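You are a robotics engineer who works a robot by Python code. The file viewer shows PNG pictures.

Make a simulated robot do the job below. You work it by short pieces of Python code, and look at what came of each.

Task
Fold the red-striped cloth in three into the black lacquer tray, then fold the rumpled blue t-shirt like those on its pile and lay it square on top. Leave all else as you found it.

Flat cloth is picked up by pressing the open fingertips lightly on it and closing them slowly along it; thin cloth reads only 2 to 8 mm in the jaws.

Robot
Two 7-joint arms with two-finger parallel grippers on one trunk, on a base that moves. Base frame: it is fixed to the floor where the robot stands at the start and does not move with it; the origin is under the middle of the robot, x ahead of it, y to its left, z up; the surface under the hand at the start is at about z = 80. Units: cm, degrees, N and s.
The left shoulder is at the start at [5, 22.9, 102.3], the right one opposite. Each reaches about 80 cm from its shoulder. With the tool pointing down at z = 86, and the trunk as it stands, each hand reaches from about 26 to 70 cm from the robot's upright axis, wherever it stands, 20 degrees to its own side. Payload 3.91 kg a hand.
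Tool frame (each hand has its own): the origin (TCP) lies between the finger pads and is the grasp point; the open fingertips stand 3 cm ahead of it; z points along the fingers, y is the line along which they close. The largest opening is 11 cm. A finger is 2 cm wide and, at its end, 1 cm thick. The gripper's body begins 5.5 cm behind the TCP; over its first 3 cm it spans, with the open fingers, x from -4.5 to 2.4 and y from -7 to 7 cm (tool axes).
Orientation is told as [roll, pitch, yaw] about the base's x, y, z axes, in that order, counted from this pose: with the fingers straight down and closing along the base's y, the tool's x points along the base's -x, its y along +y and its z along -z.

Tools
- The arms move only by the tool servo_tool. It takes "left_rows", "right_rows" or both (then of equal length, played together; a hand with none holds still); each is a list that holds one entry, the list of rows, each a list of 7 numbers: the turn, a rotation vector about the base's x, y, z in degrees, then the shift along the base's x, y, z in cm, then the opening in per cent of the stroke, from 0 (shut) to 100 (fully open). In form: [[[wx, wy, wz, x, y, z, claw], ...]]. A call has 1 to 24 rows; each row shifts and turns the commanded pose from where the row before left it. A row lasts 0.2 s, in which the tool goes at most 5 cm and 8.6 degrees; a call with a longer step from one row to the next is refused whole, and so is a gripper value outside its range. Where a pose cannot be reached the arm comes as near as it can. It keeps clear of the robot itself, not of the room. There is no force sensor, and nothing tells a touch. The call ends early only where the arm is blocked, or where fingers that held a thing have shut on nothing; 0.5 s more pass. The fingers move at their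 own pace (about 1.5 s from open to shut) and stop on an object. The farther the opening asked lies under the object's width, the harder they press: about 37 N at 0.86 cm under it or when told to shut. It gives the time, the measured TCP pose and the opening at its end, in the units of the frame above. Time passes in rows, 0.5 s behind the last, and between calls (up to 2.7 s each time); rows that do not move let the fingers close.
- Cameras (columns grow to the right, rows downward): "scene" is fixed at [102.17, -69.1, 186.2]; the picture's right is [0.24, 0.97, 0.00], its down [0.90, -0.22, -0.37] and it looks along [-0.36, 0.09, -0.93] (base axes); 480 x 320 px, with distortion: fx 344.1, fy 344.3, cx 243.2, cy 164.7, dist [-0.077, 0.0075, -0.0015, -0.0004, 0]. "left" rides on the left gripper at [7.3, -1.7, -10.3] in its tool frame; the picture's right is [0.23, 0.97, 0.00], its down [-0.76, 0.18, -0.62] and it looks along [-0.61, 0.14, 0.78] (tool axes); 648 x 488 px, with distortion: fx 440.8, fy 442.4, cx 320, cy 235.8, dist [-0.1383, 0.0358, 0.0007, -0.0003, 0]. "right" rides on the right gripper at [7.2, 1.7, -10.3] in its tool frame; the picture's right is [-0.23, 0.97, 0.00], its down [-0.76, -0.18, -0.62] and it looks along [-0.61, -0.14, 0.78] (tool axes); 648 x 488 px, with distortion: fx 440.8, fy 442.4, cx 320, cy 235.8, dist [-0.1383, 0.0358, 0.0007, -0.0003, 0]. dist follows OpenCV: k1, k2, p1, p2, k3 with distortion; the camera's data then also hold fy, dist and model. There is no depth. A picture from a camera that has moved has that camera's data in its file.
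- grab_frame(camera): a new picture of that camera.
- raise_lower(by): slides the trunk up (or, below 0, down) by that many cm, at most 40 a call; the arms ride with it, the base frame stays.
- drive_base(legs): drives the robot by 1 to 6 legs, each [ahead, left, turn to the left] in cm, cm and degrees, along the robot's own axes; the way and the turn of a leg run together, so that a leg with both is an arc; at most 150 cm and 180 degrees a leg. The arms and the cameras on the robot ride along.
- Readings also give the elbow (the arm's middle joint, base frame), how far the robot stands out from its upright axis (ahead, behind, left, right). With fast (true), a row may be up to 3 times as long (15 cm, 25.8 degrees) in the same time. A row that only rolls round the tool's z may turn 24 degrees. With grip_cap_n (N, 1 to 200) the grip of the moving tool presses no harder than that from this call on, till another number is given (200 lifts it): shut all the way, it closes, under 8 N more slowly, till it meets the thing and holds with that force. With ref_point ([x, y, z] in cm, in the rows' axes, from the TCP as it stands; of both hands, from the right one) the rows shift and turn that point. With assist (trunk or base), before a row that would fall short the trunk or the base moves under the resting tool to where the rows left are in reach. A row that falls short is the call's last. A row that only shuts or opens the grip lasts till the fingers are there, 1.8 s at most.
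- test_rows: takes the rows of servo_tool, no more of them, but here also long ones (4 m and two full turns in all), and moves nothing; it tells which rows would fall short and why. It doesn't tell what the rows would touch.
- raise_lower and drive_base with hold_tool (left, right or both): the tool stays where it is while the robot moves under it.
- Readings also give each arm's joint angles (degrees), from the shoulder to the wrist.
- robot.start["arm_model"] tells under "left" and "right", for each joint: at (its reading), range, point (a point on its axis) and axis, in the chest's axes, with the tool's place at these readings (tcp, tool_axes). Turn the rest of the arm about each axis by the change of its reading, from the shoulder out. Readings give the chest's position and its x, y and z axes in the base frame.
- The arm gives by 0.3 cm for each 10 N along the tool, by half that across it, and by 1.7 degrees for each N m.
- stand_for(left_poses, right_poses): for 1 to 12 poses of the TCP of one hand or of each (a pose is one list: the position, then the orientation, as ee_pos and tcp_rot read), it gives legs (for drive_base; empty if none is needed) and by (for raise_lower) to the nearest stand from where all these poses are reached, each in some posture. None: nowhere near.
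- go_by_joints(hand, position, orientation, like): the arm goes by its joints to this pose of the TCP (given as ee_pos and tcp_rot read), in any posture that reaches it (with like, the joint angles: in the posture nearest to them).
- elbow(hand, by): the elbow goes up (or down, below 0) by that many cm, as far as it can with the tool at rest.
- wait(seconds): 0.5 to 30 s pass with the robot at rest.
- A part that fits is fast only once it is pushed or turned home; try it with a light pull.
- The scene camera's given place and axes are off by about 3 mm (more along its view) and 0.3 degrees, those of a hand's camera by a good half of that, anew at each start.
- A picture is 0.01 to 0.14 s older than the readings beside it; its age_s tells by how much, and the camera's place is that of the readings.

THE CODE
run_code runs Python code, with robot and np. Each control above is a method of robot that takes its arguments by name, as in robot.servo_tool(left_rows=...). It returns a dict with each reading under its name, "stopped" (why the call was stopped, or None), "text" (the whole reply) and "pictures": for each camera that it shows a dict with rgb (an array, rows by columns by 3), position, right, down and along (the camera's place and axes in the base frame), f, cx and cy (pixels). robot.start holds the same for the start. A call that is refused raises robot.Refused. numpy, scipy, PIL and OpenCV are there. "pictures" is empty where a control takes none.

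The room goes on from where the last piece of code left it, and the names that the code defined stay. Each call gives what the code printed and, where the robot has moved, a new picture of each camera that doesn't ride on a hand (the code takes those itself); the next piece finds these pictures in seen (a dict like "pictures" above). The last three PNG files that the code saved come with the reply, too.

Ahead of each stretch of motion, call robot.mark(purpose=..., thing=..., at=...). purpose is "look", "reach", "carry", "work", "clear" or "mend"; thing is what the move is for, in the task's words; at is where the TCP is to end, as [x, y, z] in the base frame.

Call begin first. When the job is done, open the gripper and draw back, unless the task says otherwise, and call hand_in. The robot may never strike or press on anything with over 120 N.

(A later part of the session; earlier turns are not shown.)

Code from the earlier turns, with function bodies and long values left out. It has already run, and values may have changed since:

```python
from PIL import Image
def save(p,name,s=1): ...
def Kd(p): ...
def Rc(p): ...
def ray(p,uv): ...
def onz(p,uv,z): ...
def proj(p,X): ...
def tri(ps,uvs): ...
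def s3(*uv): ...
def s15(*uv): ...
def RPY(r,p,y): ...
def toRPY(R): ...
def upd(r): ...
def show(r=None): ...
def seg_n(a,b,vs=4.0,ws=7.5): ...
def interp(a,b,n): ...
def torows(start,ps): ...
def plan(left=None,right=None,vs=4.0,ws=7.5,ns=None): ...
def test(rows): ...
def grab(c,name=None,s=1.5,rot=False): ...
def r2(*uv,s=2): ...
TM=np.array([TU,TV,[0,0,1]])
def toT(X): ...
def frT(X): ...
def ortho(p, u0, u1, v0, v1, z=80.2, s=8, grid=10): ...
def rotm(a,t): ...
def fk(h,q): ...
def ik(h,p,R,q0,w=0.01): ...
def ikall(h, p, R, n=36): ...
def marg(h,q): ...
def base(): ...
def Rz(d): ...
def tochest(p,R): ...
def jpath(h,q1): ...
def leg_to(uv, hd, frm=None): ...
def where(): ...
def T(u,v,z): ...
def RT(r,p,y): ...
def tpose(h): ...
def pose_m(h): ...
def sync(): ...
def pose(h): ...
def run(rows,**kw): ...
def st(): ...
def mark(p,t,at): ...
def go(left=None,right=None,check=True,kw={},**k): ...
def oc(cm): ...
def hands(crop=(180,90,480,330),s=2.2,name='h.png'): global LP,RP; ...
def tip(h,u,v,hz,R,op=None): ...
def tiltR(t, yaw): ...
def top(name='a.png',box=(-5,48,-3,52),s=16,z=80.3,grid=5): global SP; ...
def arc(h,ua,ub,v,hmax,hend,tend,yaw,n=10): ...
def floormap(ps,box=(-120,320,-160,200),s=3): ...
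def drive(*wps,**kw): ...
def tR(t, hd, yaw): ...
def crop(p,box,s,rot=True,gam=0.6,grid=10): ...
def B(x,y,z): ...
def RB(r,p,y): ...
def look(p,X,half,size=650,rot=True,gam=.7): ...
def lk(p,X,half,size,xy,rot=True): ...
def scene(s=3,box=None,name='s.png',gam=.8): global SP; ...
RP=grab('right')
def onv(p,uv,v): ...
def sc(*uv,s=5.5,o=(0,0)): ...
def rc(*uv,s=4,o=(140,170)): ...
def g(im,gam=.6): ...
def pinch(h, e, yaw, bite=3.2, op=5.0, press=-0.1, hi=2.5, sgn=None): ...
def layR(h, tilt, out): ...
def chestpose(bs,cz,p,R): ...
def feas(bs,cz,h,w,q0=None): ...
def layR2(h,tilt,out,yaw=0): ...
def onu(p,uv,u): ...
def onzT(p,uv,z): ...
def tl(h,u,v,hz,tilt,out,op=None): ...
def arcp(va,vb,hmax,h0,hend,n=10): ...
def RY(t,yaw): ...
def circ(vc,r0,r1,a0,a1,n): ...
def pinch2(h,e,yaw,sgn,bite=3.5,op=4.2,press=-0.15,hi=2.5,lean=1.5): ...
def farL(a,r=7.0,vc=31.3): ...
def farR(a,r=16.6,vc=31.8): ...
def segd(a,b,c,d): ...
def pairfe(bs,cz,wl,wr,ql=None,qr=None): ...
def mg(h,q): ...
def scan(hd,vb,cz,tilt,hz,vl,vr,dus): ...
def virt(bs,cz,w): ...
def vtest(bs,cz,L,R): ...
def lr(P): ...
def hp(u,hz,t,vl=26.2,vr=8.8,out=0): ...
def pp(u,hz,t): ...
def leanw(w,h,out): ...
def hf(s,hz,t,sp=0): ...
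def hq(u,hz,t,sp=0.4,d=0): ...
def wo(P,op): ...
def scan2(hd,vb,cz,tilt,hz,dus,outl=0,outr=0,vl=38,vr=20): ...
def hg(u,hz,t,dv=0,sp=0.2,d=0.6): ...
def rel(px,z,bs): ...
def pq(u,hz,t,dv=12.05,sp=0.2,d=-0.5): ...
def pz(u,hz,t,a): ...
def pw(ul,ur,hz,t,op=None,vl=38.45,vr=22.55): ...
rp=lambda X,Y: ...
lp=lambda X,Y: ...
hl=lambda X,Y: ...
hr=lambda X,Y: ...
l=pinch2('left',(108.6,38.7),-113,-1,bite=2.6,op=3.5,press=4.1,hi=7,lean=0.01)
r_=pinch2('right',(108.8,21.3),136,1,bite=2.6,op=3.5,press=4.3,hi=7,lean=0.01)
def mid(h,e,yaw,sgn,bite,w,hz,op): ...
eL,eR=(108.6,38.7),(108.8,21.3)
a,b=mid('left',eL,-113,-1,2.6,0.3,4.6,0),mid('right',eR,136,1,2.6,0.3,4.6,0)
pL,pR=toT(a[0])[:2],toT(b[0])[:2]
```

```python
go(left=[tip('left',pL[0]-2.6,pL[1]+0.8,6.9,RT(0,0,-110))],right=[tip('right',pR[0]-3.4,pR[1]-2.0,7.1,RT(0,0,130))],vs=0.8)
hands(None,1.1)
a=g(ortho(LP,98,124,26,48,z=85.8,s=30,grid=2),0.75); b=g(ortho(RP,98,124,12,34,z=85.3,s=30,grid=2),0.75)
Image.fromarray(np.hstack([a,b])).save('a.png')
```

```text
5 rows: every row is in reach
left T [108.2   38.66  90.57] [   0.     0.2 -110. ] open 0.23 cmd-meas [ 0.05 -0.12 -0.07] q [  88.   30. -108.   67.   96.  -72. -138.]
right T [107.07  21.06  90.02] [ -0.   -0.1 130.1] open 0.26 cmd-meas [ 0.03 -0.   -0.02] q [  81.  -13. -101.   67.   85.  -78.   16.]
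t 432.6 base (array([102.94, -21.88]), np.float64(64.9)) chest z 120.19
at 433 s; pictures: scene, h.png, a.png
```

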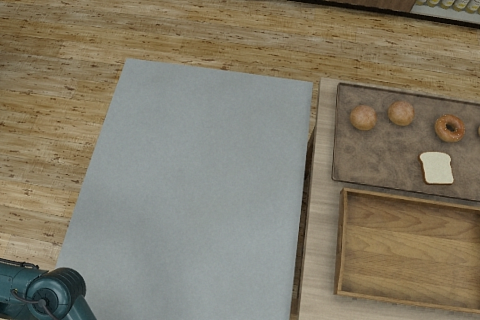

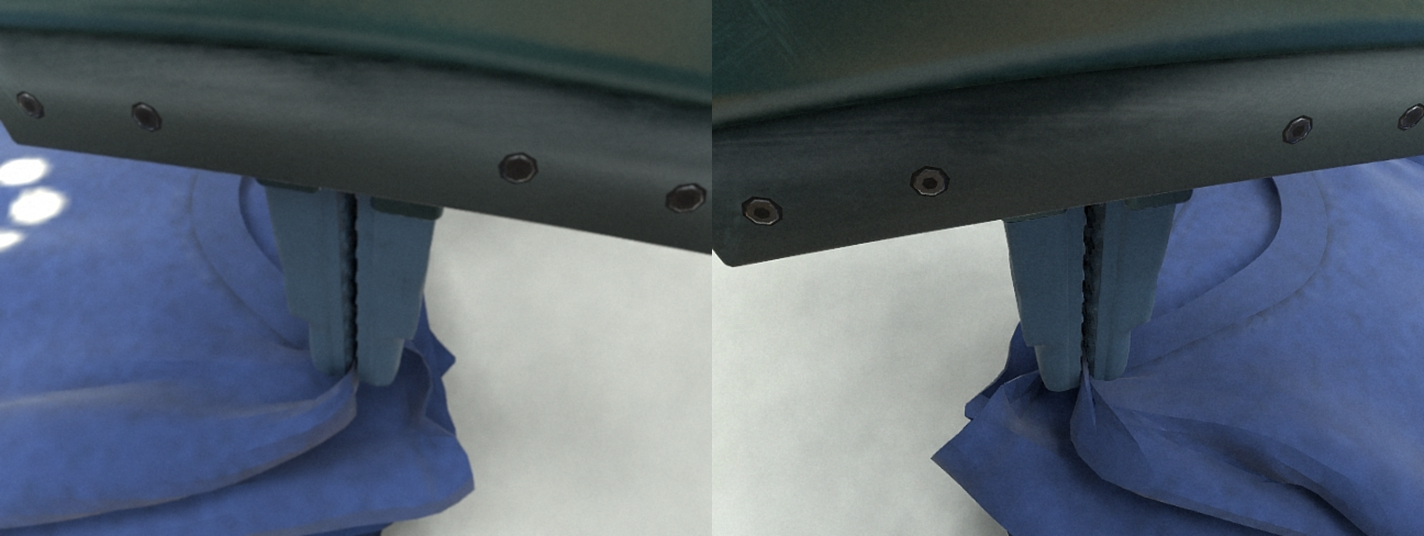

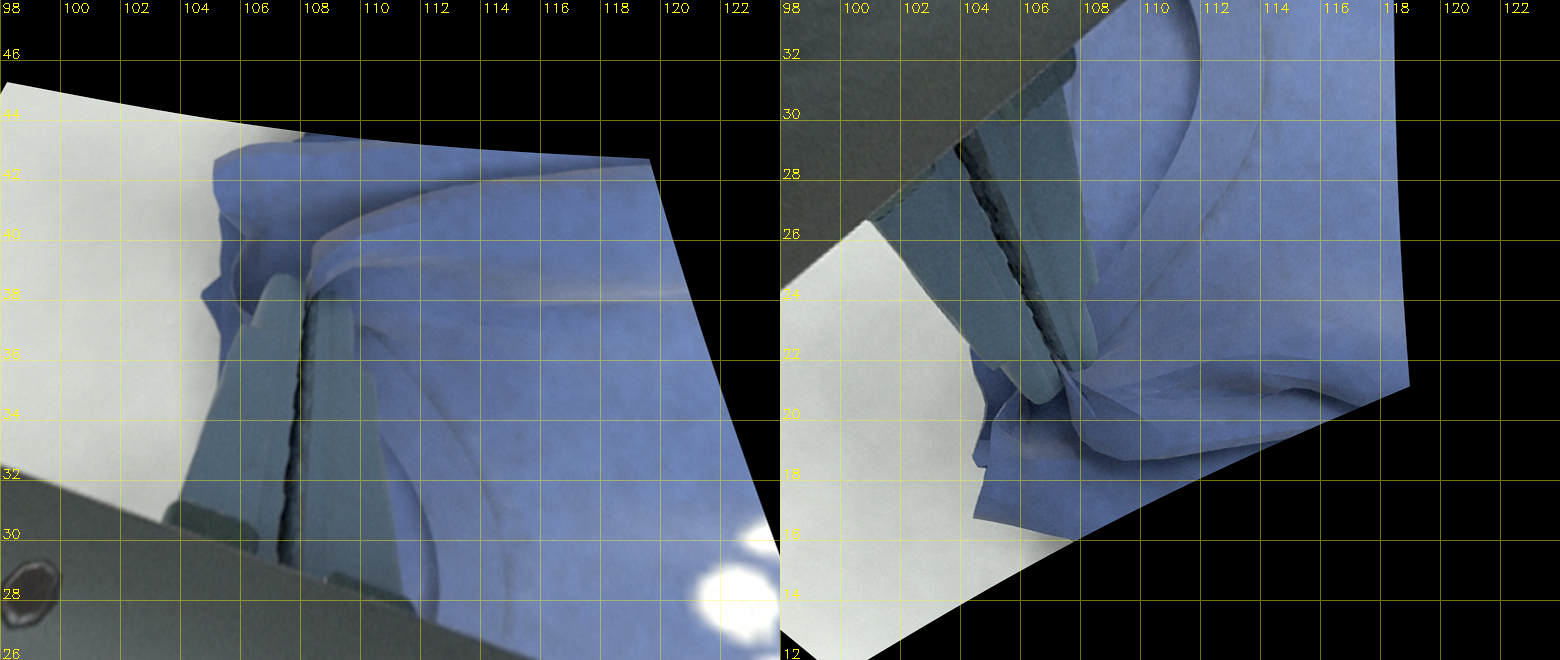

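```python
RL_,RR_=RT(0,0,-110),RT(0,0,130); nL=-(TM@RL_[:,1])[:2]; nR=(TM@RR_[:,1])[:2]
qL=np.array([pL[0]-2.7,pL[1]+0.9]); qR=np.array([pR[0]-3.4,pR[1]-2.1])
Lw=[tip('left',*qL,5.8,RL_),tip('left',*(qL+0.6*nL),5.8,RL_,oc(2.0)),tip('left',*(qL+3.2*nL),5.9,RL_),tip('left',*(qL+3.6*nL),10,RL_),tip('left',98,33,20,tR(8,0,-70) if False else RT(0,0,-70),oc(7)),tip('left',93,27,30,TM.T@rotm([0,1,0],np.radians(-14))@RPY(0,0,-15),100)]
Rw=[tip('right',*qR,5.9,RR_),tip('right',*(qR+0.6*nR),5.9,RR_,oc(2.0)),tip('right',*(qR+3.2*nR),6.0,RR_),tip('right',*(qR+3.6*nR),10,RR_),tip('right',113,13,20,RY(-3,112),oc(7)),tip('right',122,8,30,RY(-8,95),100)]
mark('clear','blue t-shirt on its pile',Rw[-1][0])
go(left=Lw,right=Rw,vs=[1,1,1,2.5,4,4],ns=[0,2,0,0,0,0])
hands(None,1.1)
a=g(ortho(LP,98,146,8,50,z=86.5,s=16,grid=5),0.8); b=g(ortho(RP,98,146,8,50,z=86.0,s=16,grid=5),0.8)
Image.fromarray(np.hstack([a,b])).save('a.png')
```

```text
23 rows: every row is in reach
left T [ 92.18  27.05 113.64] [  3.7 -13.7 -15.4] open 10.96 cmd-meas [ 0.09 -0.05 -0.13] q [ 119.   74. -100.  113.  110.  -90.  -39.]
right T [122.13   7.5  112.89] [-0.8 -8.2 95. ] open 10.99 cmd-meas [-0.13  0.08 -0.02] q [103.  27. -80. 119. 100. -95.  63.]
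t 437.8 base (array([102.94, -21.88]), np.float64(64.9)) chest z 120.12
at 438 s; pictures: scene, h.png, a.png
```

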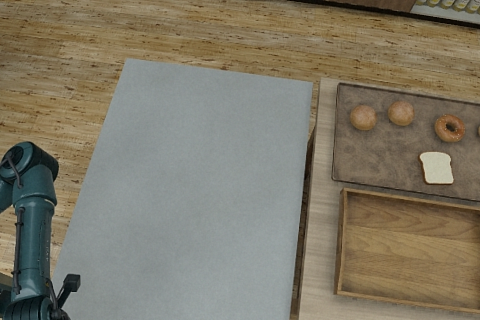

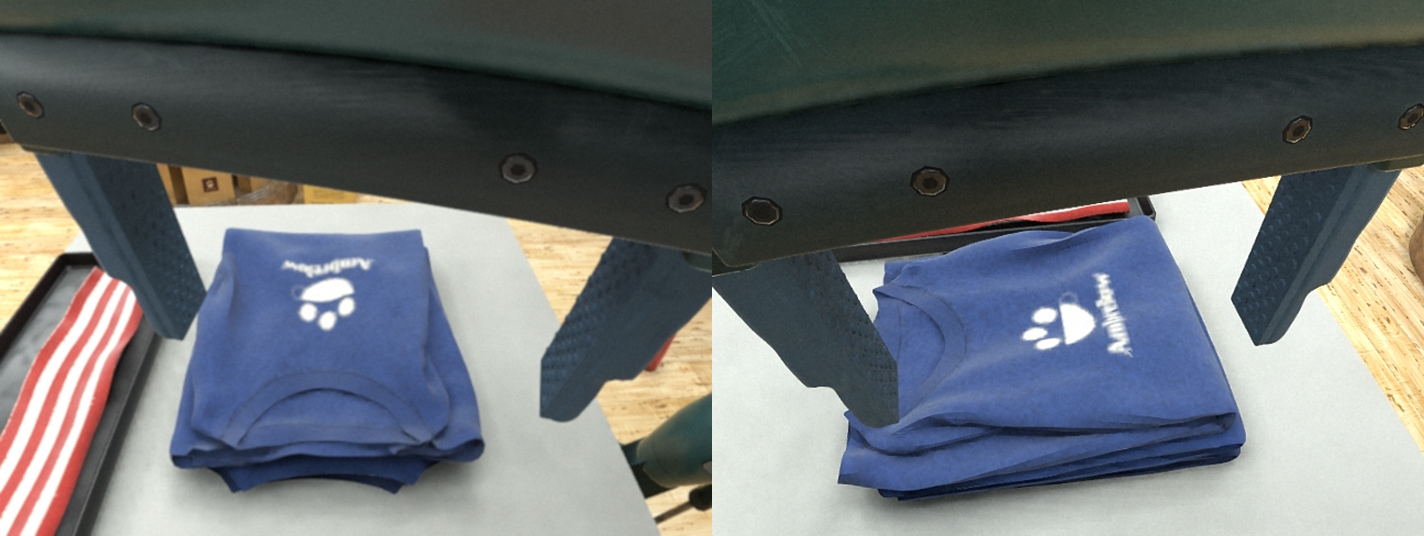

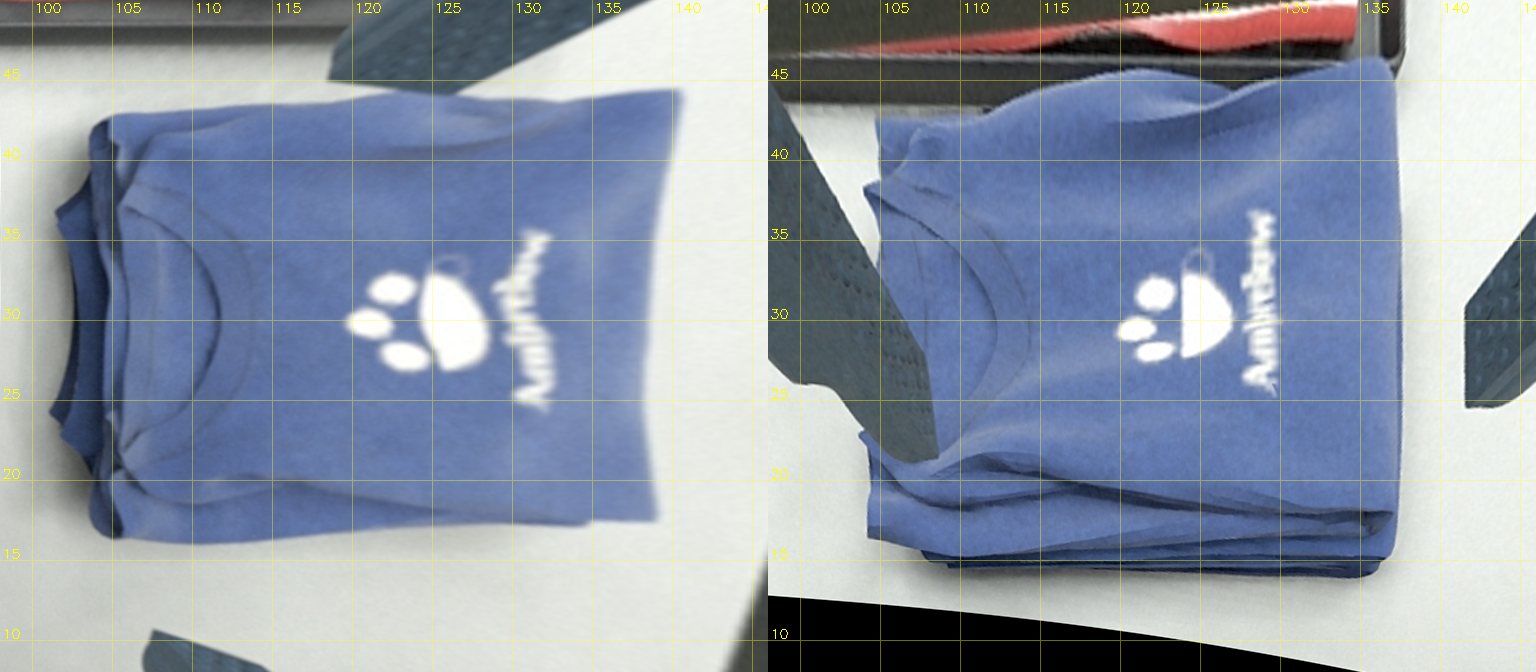

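```python
LP=grab('left'); RP=grab('right')
im=Image.fromarray(g(RP['rgb'],0.75)).rotate(180).crop((100,170,520,480)); im.resize((im.width*3,im.height*3),Image.LANCZOS).save('r.png')
im2=Image.fromarray(g(LP['rgb'],0.75)).rotate(180).crop((0,180,480,488)); im2.resize((im2.width*3,im2.height*3),Image.LANCZOS).save('l.png')
for n,a,b in (('far fold corner',(226,230),(1148,216)),('near fold corner',(419,231),(1236,413)),('mid dot',(327,321),(1033,333)),('far collar',(222,440),(873,290))):
    X,e=tri([LP,RP],[hl(*a),hr(*b)]); print(n,np.round(toT(X),1),e)
Image.fromarray(g(ortho(LP,86,146,42,74,z=81.5,s=18,grid=5),0.8)).save('a.png')
```

```text
far fold corner [135.6  43.   89. ] [0.39, 0.39]
near fold corner [136.7  17.7  87.4] [0.44, 0.44]
mid dot [121.   29.7  86.3] [0.29, 0.29]
far collar [104.9  37.5  87.7] [0.8, 0.8]
at 438 s; pictures: r.png, l.png, a.png
```

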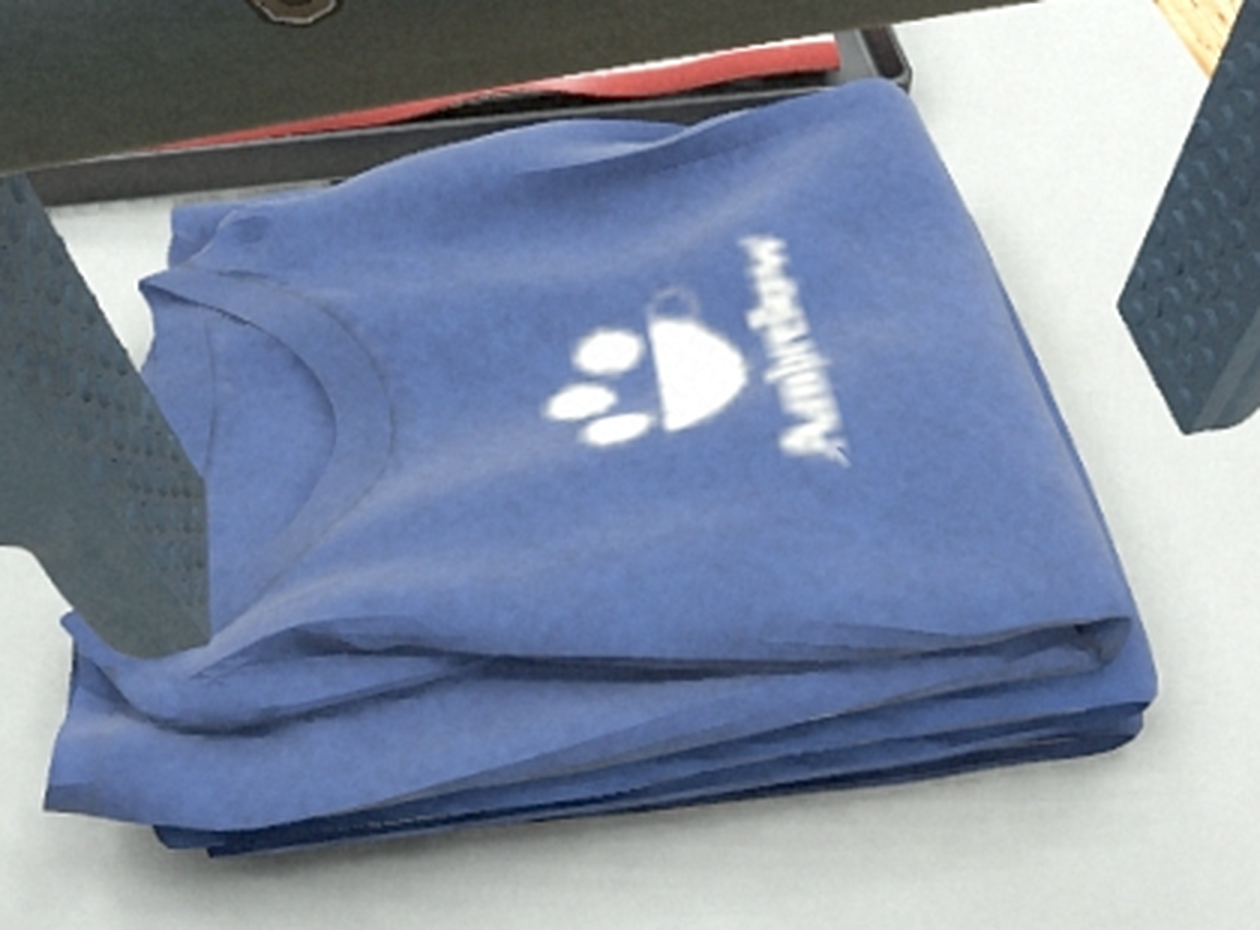

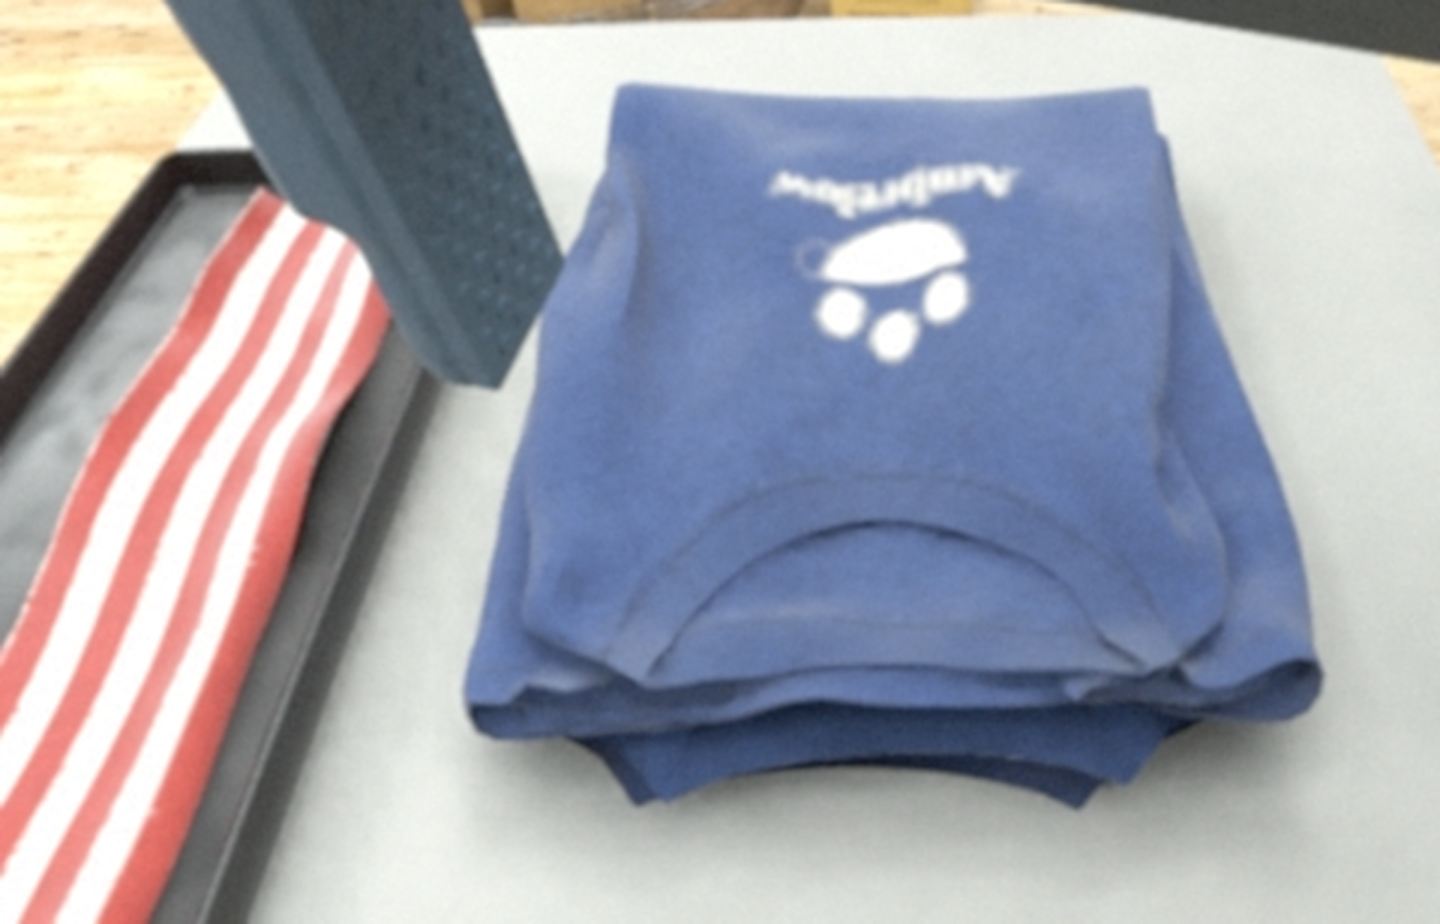

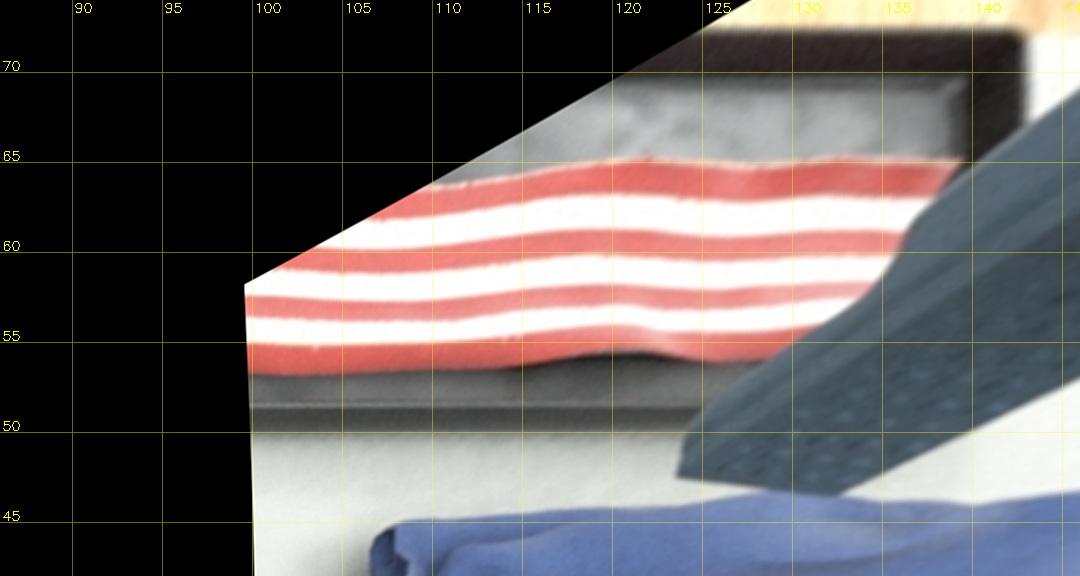

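Request:
hand_in()

```text
Handed in.
```

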